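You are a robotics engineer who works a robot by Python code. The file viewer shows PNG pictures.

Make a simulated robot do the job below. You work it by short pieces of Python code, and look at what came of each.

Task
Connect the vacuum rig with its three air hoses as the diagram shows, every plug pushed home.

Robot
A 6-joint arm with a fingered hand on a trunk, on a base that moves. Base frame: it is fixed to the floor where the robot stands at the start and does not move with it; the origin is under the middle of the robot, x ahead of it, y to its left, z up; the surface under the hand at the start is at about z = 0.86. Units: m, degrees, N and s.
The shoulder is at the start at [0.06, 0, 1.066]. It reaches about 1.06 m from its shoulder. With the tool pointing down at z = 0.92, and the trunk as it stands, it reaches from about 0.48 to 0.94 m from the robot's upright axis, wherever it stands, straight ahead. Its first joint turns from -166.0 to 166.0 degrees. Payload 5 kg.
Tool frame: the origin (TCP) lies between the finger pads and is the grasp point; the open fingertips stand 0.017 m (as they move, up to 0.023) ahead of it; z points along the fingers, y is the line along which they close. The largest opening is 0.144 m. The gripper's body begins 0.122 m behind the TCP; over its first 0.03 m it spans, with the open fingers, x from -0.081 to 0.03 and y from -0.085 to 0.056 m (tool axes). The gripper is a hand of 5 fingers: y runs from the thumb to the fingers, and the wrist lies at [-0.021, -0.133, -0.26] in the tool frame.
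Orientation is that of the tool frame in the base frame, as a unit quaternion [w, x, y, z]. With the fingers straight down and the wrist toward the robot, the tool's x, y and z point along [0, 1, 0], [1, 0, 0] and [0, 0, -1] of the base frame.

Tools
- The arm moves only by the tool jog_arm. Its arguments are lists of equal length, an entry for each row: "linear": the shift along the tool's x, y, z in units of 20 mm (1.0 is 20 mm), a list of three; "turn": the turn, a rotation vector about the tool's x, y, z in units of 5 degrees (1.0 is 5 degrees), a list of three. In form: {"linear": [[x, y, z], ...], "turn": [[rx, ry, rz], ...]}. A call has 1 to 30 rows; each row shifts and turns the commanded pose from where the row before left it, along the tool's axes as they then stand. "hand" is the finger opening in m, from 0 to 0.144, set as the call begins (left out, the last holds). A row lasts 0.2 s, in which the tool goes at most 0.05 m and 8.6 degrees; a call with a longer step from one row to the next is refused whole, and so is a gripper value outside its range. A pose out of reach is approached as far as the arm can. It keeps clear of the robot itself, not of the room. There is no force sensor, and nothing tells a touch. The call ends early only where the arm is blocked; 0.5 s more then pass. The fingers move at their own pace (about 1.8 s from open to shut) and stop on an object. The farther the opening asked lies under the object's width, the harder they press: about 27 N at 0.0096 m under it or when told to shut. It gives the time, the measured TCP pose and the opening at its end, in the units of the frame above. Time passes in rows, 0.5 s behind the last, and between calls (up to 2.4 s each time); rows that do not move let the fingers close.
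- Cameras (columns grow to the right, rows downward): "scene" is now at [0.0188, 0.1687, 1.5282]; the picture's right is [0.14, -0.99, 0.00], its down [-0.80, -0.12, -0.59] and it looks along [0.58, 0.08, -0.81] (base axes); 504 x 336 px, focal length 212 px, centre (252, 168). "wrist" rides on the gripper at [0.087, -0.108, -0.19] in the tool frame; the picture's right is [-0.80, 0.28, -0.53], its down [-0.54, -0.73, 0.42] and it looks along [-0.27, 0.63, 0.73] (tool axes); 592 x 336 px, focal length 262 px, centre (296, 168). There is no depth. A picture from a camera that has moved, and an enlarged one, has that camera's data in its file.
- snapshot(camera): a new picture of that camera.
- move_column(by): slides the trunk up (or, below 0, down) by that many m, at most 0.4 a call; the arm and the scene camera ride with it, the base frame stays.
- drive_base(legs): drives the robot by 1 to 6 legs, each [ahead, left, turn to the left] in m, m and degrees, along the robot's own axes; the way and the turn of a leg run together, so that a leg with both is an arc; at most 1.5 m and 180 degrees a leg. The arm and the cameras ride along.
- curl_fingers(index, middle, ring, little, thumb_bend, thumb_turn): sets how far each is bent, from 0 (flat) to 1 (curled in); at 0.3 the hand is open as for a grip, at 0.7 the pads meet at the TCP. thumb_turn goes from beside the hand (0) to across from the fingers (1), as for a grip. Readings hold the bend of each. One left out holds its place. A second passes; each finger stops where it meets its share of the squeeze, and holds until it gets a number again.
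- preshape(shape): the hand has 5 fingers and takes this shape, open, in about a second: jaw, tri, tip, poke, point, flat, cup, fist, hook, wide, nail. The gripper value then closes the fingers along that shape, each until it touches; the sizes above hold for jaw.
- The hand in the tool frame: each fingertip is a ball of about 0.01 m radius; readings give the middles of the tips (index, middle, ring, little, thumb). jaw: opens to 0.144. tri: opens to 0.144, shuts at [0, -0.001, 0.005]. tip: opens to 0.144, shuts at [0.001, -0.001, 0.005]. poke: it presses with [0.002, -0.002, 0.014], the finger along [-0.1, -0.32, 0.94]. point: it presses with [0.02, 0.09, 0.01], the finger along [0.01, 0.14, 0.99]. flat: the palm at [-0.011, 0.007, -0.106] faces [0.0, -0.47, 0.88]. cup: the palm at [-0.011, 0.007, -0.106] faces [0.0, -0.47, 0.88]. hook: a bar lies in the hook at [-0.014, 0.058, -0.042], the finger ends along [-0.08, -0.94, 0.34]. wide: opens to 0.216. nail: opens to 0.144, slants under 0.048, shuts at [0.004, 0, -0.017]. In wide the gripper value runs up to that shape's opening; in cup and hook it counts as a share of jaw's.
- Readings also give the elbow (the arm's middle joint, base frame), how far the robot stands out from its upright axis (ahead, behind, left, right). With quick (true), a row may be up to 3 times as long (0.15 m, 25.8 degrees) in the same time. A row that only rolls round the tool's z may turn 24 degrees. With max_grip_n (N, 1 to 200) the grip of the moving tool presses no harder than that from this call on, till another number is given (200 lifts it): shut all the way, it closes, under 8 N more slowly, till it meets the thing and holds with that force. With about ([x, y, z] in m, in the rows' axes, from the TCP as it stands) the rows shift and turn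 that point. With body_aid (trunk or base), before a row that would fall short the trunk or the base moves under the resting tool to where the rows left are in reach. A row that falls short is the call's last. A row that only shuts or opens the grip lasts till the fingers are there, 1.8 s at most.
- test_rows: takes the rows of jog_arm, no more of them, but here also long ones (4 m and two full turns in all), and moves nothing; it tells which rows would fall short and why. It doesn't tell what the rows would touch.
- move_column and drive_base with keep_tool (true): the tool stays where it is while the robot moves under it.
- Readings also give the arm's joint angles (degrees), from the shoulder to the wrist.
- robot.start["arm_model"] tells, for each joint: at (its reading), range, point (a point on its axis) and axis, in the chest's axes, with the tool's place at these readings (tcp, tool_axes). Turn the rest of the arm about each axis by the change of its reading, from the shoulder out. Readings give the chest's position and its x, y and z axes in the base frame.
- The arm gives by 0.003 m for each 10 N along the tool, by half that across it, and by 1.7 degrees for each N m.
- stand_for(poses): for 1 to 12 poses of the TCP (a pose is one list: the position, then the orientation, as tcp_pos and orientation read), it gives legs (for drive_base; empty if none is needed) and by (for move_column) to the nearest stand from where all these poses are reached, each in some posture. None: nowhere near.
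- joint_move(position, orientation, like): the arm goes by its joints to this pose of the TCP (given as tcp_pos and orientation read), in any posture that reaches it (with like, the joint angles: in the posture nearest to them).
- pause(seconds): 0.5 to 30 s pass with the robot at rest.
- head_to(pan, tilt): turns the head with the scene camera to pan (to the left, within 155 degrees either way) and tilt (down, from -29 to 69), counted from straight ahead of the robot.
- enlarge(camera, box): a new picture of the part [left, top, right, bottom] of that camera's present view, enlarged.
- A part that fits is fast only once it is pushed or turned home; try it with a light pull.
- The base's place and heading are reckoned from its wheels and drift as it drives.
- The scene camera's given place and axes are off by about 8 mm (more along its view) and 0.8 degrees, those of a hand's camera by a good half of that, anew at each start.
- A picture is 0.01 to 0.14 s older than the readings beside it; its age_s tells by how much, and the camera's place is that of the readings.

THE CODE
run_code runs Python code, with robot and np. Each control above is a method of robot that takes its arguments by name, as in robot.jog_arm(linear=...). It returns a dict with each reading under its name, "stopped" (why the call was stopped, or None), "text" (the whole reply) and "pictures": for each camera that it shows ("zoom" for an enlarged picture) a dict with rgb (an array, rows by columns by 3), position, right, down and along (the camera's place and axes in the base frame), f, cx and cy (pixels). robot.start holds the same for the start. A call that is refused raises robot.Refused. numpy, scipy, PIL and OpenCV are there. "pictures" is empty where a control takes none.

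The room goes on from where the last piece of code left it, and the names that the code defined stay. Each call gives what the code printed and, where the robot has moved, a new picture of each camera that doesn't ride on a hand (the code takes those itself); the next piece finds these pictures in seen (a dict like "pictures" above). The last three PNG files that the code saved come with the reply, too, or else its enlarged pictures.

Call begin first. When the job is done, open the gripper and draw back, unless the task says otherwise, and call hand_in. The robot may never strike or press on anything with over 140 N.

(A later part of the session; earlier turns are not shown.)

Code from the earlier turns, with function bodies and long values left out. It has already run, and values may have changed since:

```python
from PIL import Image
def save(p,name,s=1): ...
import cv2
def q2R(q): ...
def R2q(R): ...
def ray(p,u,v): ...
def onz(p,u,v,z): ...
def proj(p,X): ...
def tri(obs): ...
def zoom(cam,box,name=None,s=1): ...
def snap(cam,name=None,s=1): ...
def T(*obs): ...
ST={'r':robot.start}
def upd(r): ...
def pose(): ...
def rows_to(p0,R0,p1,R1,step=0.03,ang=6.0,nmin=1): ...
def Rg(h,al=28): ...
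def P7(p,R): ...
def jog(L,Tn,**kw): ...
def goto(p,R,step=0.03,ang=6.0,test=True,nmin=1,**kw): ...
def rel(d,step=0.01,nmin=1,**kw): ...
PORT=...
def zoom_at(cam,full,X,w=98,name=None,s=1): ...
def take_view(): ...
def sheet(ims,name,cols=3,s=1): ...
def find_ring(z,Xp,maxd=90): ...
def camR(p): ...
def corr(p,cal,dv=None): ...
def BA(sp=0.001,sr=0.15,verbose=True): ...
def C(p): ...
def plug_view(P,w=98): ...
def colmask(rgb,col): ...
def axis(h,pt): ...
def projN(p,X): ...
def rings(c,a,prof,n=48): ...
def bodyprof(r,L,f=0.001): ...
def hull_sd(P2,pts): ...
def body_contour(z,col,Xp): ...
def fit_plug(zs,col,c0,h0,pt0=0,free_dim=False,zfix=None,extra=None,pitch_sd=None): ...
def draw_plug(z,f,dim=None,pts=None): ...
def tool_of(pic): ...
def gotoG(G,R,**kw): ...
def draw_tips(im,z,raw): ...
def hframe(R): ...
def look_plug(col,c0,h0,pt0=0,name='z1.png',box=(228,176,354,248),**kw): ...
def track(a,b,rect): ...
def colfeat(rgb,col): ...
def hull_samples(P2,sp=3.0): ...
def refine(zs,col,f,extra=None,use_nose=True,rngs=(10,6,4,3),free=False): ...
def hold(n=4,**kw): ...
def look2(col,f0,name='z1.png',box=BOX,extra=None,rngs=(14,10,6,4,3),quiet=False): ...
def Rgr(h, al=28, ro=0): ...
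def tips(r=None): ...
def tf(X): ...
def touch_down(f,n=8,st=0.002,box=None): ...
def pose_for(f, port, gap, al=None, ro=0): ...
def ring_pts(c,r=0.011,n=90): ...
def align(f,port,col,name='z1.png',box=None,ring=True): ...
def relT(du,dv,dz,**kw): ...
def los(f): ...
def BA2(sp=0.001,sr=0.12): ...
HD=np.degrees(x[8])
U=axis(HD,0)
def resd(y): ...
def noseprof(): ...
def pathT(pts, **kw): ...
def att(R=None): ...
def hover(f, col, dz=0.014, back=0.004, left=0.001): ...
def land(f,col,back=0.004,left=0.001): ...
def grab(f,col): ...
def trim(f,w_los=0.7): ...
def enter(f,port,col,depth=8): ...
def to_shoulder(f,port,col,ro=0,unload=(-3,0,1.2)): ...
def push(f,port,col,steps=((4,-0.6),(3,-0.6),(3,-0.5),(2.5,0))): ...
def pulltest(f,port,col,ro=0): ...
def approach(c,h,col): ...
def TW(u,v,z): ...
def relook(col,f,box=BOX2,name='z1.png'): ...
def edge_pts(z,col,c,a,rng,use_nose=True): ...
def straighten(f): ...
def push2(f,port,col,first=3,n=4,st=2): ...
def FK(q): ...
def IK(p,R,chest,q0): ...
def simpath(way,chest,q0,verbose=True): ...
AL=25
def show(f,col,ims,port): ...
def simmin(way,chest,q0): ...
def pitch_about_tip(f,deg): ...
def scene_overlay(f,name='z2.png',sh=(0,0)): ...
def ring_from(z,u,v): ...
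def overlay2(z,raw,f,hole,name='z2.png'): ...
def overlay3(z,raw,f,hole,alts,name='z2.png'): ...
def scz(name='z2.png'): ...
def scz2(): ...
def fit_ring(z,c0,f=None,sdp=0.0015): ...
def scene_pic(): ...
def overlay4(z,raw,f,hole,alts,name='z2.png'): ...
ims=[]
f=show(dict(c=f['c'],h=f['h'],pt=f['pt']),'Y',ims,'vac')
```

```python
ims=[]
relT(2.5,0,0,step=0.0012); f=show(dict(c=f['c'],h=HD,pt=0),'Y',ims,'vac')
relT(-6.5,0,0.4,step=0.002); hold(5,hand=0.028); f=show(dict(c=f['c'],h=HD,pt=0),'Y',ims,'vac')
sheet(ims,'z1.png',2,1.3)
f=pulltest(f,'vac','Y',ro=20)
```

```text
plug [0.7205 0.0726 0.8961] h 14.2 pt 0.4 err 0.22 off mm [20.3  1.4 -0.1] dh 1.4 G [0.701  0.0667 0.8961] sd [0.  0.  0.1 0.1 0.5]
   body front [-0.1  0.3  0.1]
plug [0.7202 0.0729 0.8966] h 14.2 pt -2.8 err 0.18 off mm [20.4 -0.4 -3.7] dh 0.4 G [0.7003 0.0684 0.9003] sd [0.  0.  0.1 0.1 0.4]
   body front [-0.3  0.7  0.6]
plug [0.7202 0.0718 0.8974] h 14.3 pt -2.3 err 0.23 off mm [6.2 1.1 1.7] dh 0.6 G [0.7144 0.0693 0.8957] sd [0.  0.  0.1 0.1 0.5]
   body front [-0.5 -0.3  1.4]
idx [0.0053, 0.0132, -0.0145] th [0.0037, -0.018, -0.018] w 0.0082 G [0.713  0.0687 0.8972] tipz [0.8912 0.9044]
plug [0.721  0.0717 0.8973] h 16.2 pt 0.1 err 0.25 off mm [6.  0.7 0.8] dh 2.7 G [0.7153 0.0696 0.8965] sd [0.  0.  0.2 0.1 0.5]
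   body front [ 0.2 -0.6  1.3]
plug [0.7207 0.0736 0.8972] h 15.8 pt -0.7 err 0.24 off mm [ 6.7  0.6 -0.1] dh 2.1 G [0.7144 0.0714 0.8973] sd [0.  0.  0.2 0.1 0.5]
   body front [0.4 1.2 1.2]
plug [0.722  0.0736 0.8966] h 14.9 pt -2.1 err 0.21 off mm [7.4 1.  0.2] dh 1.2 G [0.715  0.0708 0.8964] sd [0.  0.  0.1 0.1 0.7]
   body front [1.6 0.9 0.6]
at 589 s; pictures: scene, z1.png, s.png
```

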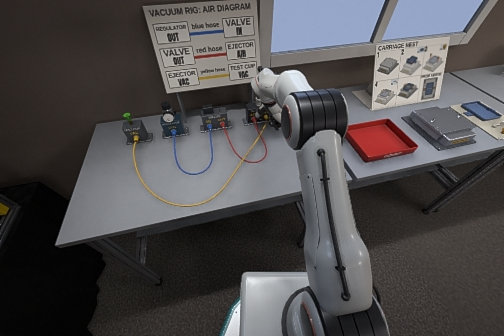

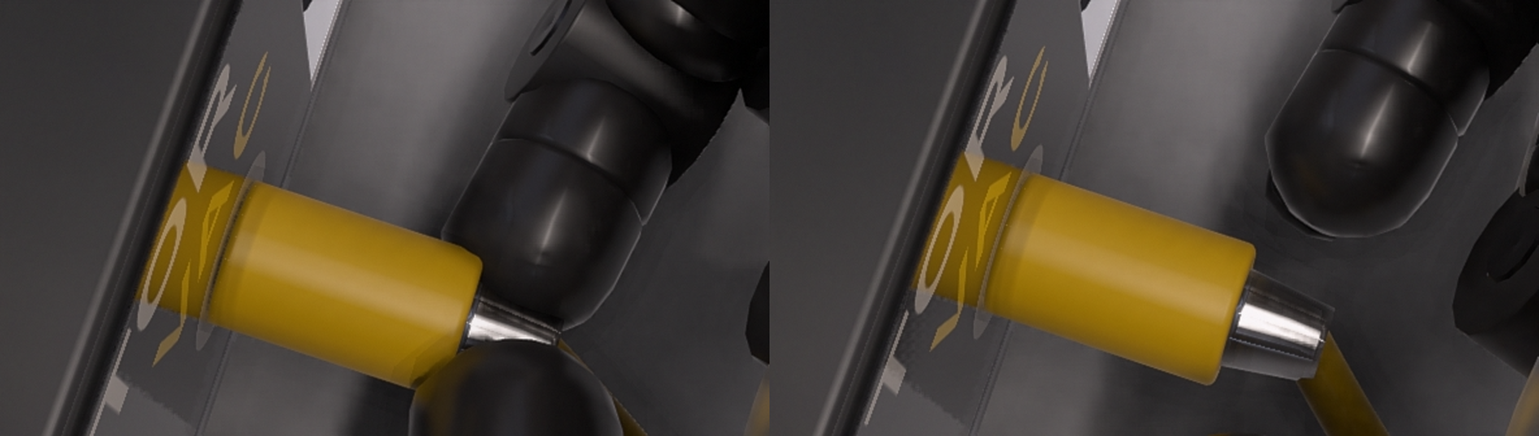

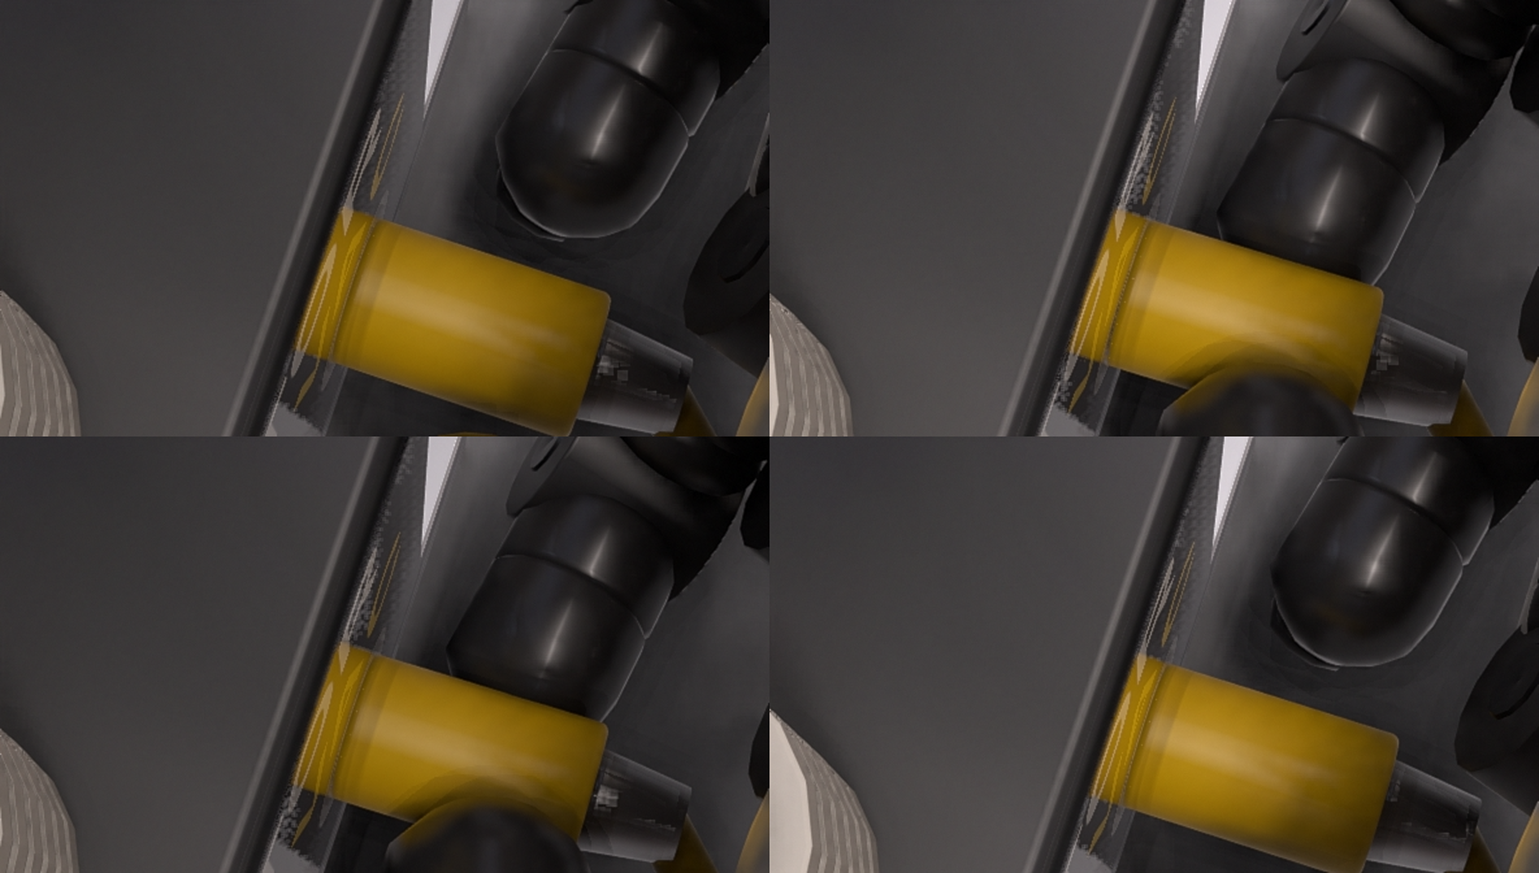

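```python
relT(-15,-3,8,step=0.006); relT(-35,-15,80,step=0.02)
ims=[]
def insp(ports,v):
    r=gotoG(TW(-0.10,v,0.99),Rgr(HD,AL,15),step=0.025)
    full=C(snap('wrist'))
    for k in ports:
        u_,v_=proj(full,PORT[k]-U*0.012); print(k,round(u_),round(v_))
        b=[u_-49,v_-28,u_+49,v_+28]
        if b[0]<0 or b[1]<0 or b[2]>592 or b[3]>336: print('out of view'); continue
        im=zoom('wrist',b)['rgb'].copy(); cv2.putText(im,k,(10,30),0,1,(255,255,255),2); ims.append(im)
insp(['vac','air'],-0.39)
insp(['vout','vin'],-0.18)
sheet(ims,'s.png',2,1.3)
```

```text
vac 242 180
air 221 228
vout 241 183
vin 220 229
at 595 s; pictures: scene, s.png
```

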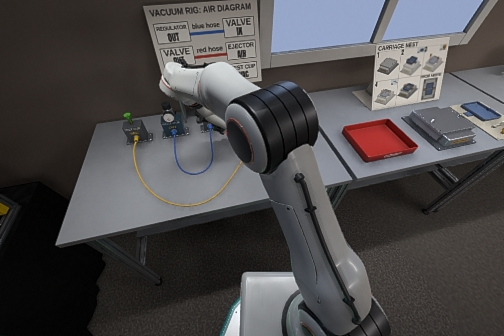

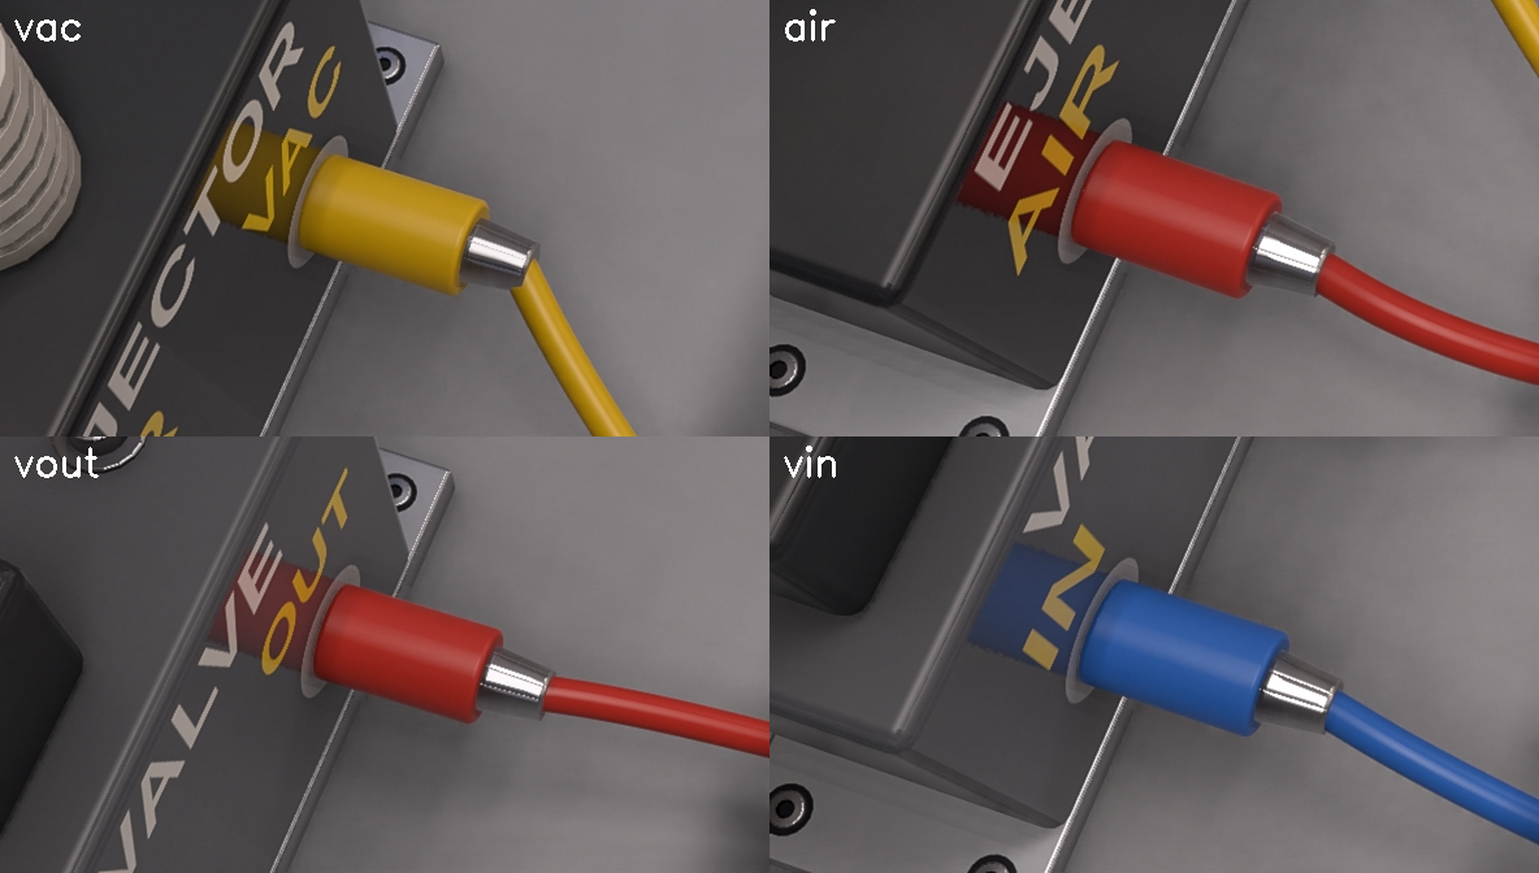

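```python
ims=[]
insp(['reg'],0.0)
insp(['cup'],0.12)
sheet(ims,'s.png',2,1.3)
gotoG(TW(-0.22,-0.2,1.04),Rgr(HD,AL,15),step=0.025)
gotoG(TW(-0.27,-0.52,1.06),Rgr(HD,AL,15),step=0.025)
hold(6,hand=0.08)
snap('scene','sc.png',3)
raw=zoom('scene',[100,0,310,140]); Image.fromarray(raw['rgb']).resize((1512,1008),Image.LANCZOS).save('z2.png'); print(ST['r']['text'])
```

```text
goto err [0.0017 0.0045 0.0018] 0.3525470679038557
reg 230 211
NOT MOVED: would fall short: row 3, 4, 5 (row 3: the arm is stretched; short by 0.006 m and 0.0 degrees; no clear posture reaches the last pose from here; it does with the base 0.071 m ahead and 0.071 to the left; it does with the tool turned by [27.0, 4.0, 12.0] degrees about the base axes; with body_aid the robot looks for a place from which the rows are in reach)
fingertips at the last pose, as now bent (base frame): [[0.507, 0.559, 0.981], [0.467, 0.57, 1.029], [0.442, 0.567, 1.03], [0.423, 0.564, 1.032], [0.494, 0.608, 0.997]]
cup 159 368
out of view
goto err [-0.0039 -0.001  -0.0003] 0.308255612601601
t: 605.4
tcp_pos: [0.4919, -0.0718, 1.0409]
orientation: [-0.155, 0.963, 0.091, 0.199]
gripper_width: 0.0812
shape: nail
bend: [0.47, 0.93, 0.95, 0.96, 0.47, 1.0]
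fingertips: [[-0.0005, 0.0495, 0.006], [-0.0126, -0.0055, -0.0676], [-0.0348, -0.01, -0.0797], [-0.052, -0.0127, -0.0878], [0.0002, -0.0523, 0.0051]]
joint angles: [2.2, -0.5, 0.0, 113.5, -37.7, 49.7, 87.0]
elbow: [-0.042, -0.0239, 1.421]
joints allow a turn about the tool's z of: [170.0, -30.0]
trunk travel left (down, up): [-0.475, 0.115]
robot x, y, heading: [-0.1409, -0.0203, 0.3]
stands out: [0.661, 0.319, 0.319, 0.319]
chest position: [-0.1392, -0.0233, 1.0658]
chest axes: [[1.0, 0.006, -0.0008], [-0.006, 1.0, -0.0003], [0.0008, 0.0003, 1.0]]
head pan, tilt: [-0.1, 50.0]
at 605 s; pictures: scene, s.png, sc.png, z2.png
```

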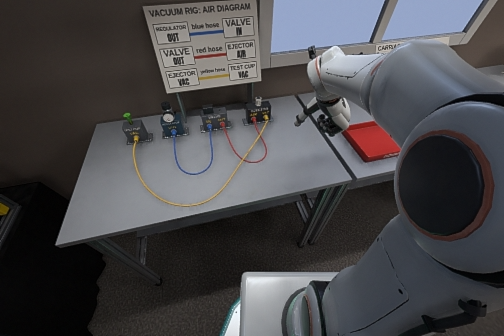

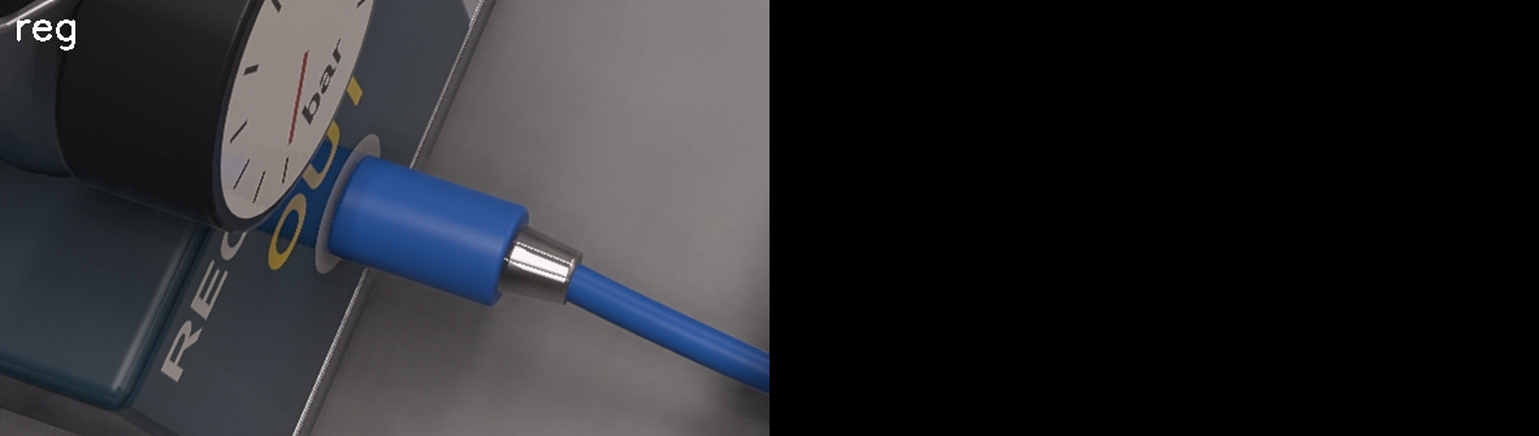

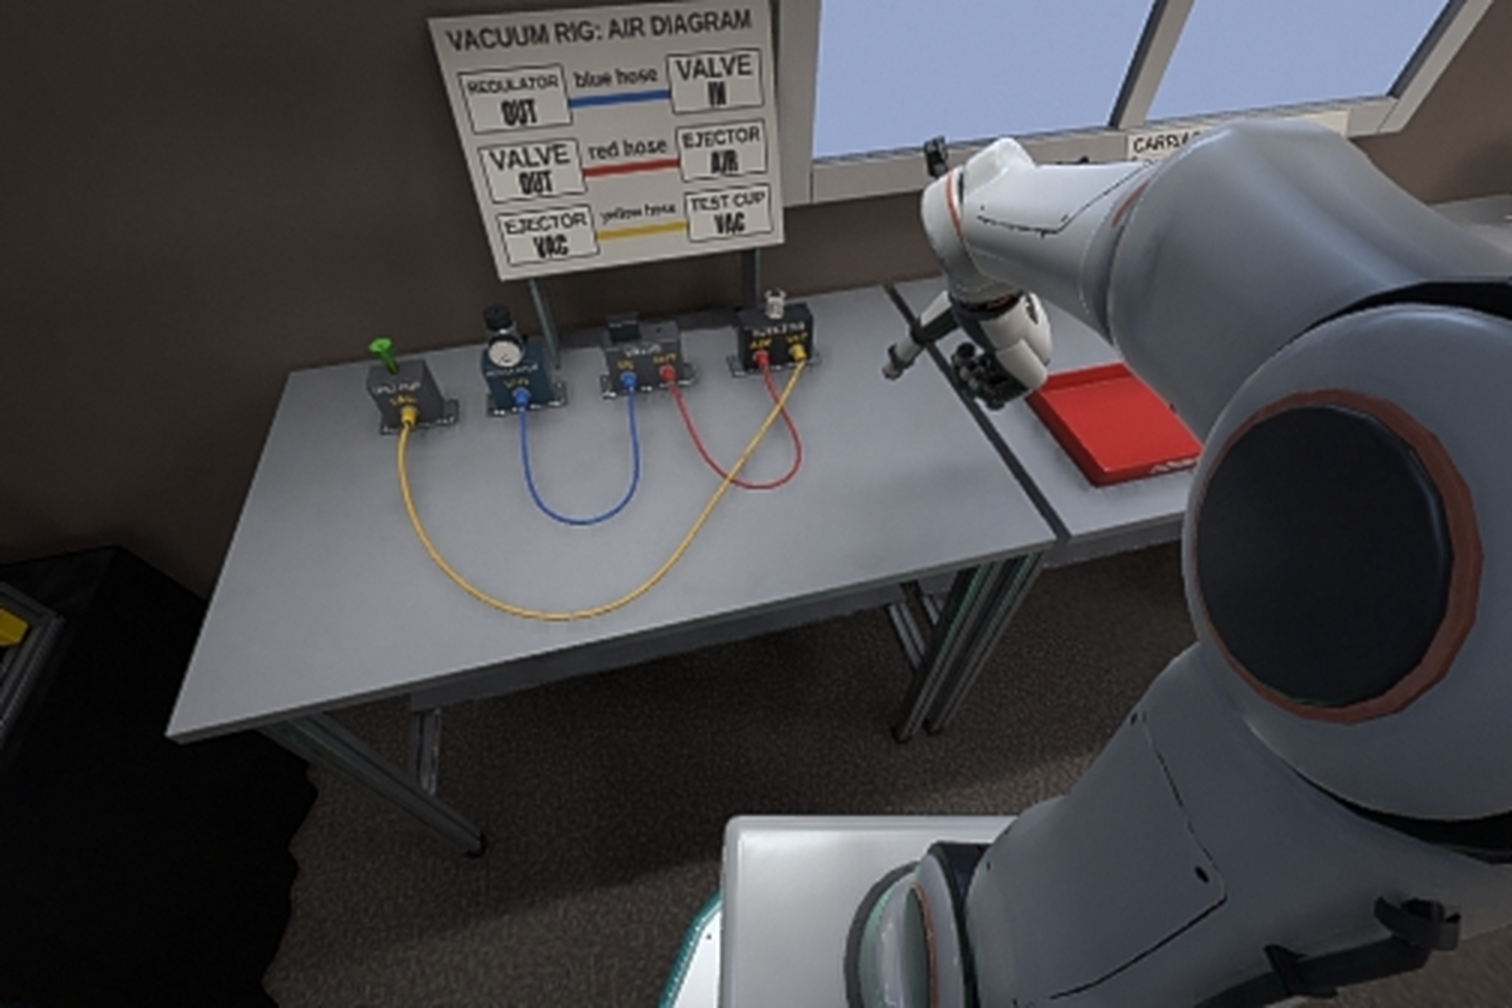

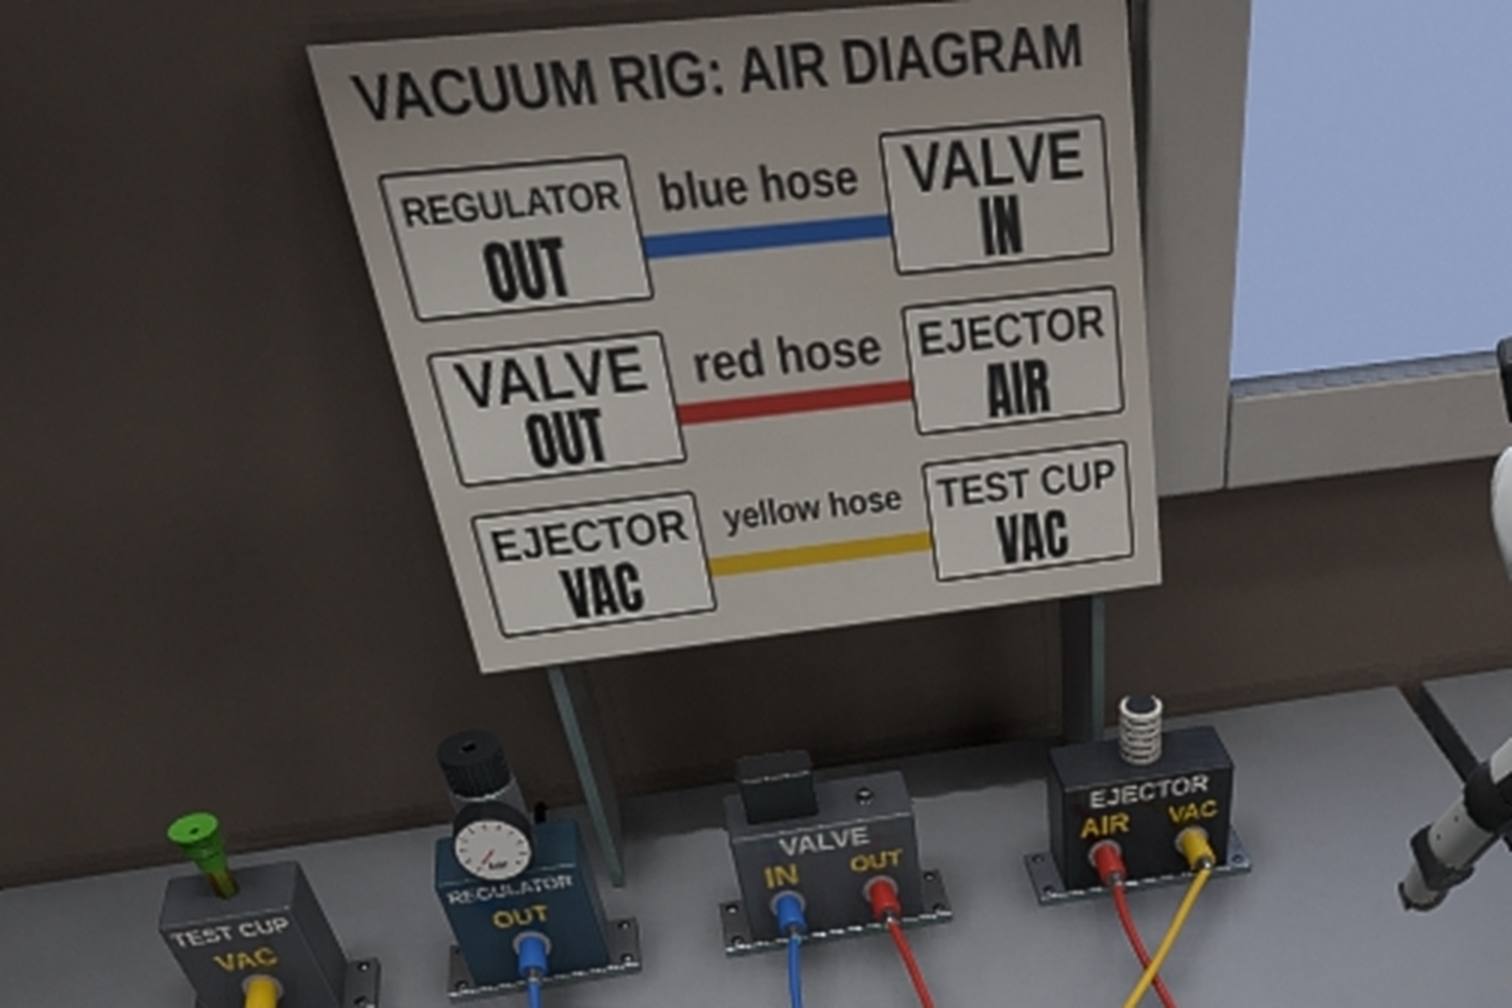

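```python
full=C(snap('scene')); out=[]
for k in ('cup','reg'):
    u,v=proj(full,PORT[k]); raw=zoom('scene',[u-18,v-12,u+18,v+12]); z=C(raw)
    im=np.array(Image.fromarray(raw['rgb']).resize((756,504),Image.BICUBIC)); out.append((255*(im/255.)**0.7).astype(np.uint8))
Image.fromarray(np.hstack(out)).save('s.png')
```

```text
at 605 s; pictures: s.png
```

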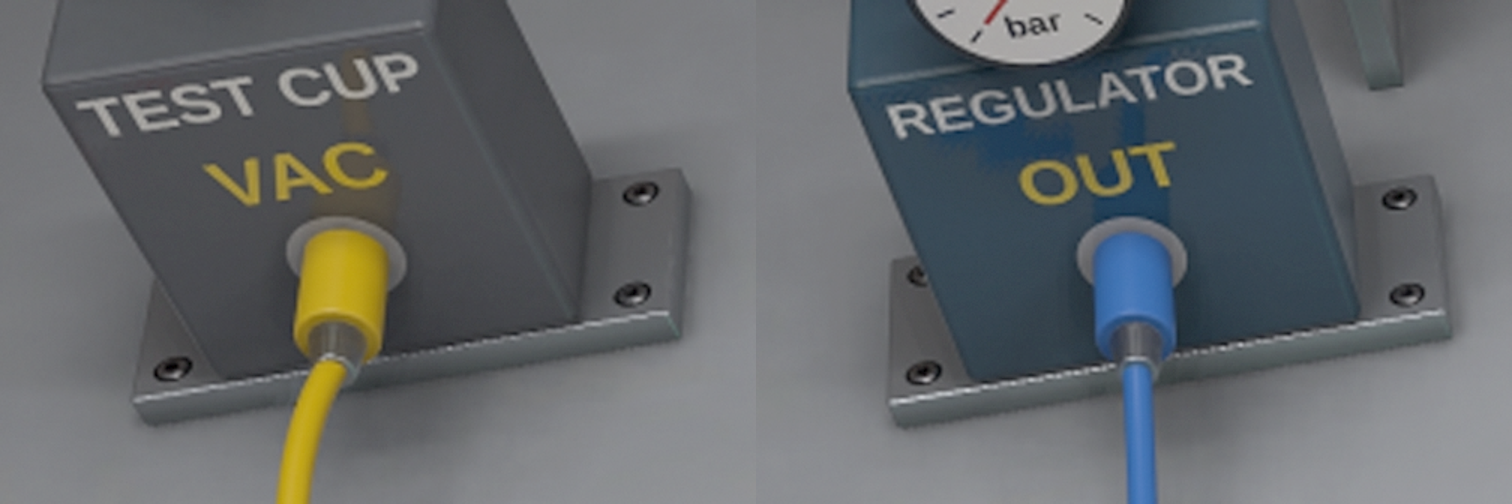

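Request:
hand_in()

```text
Handed in.
```

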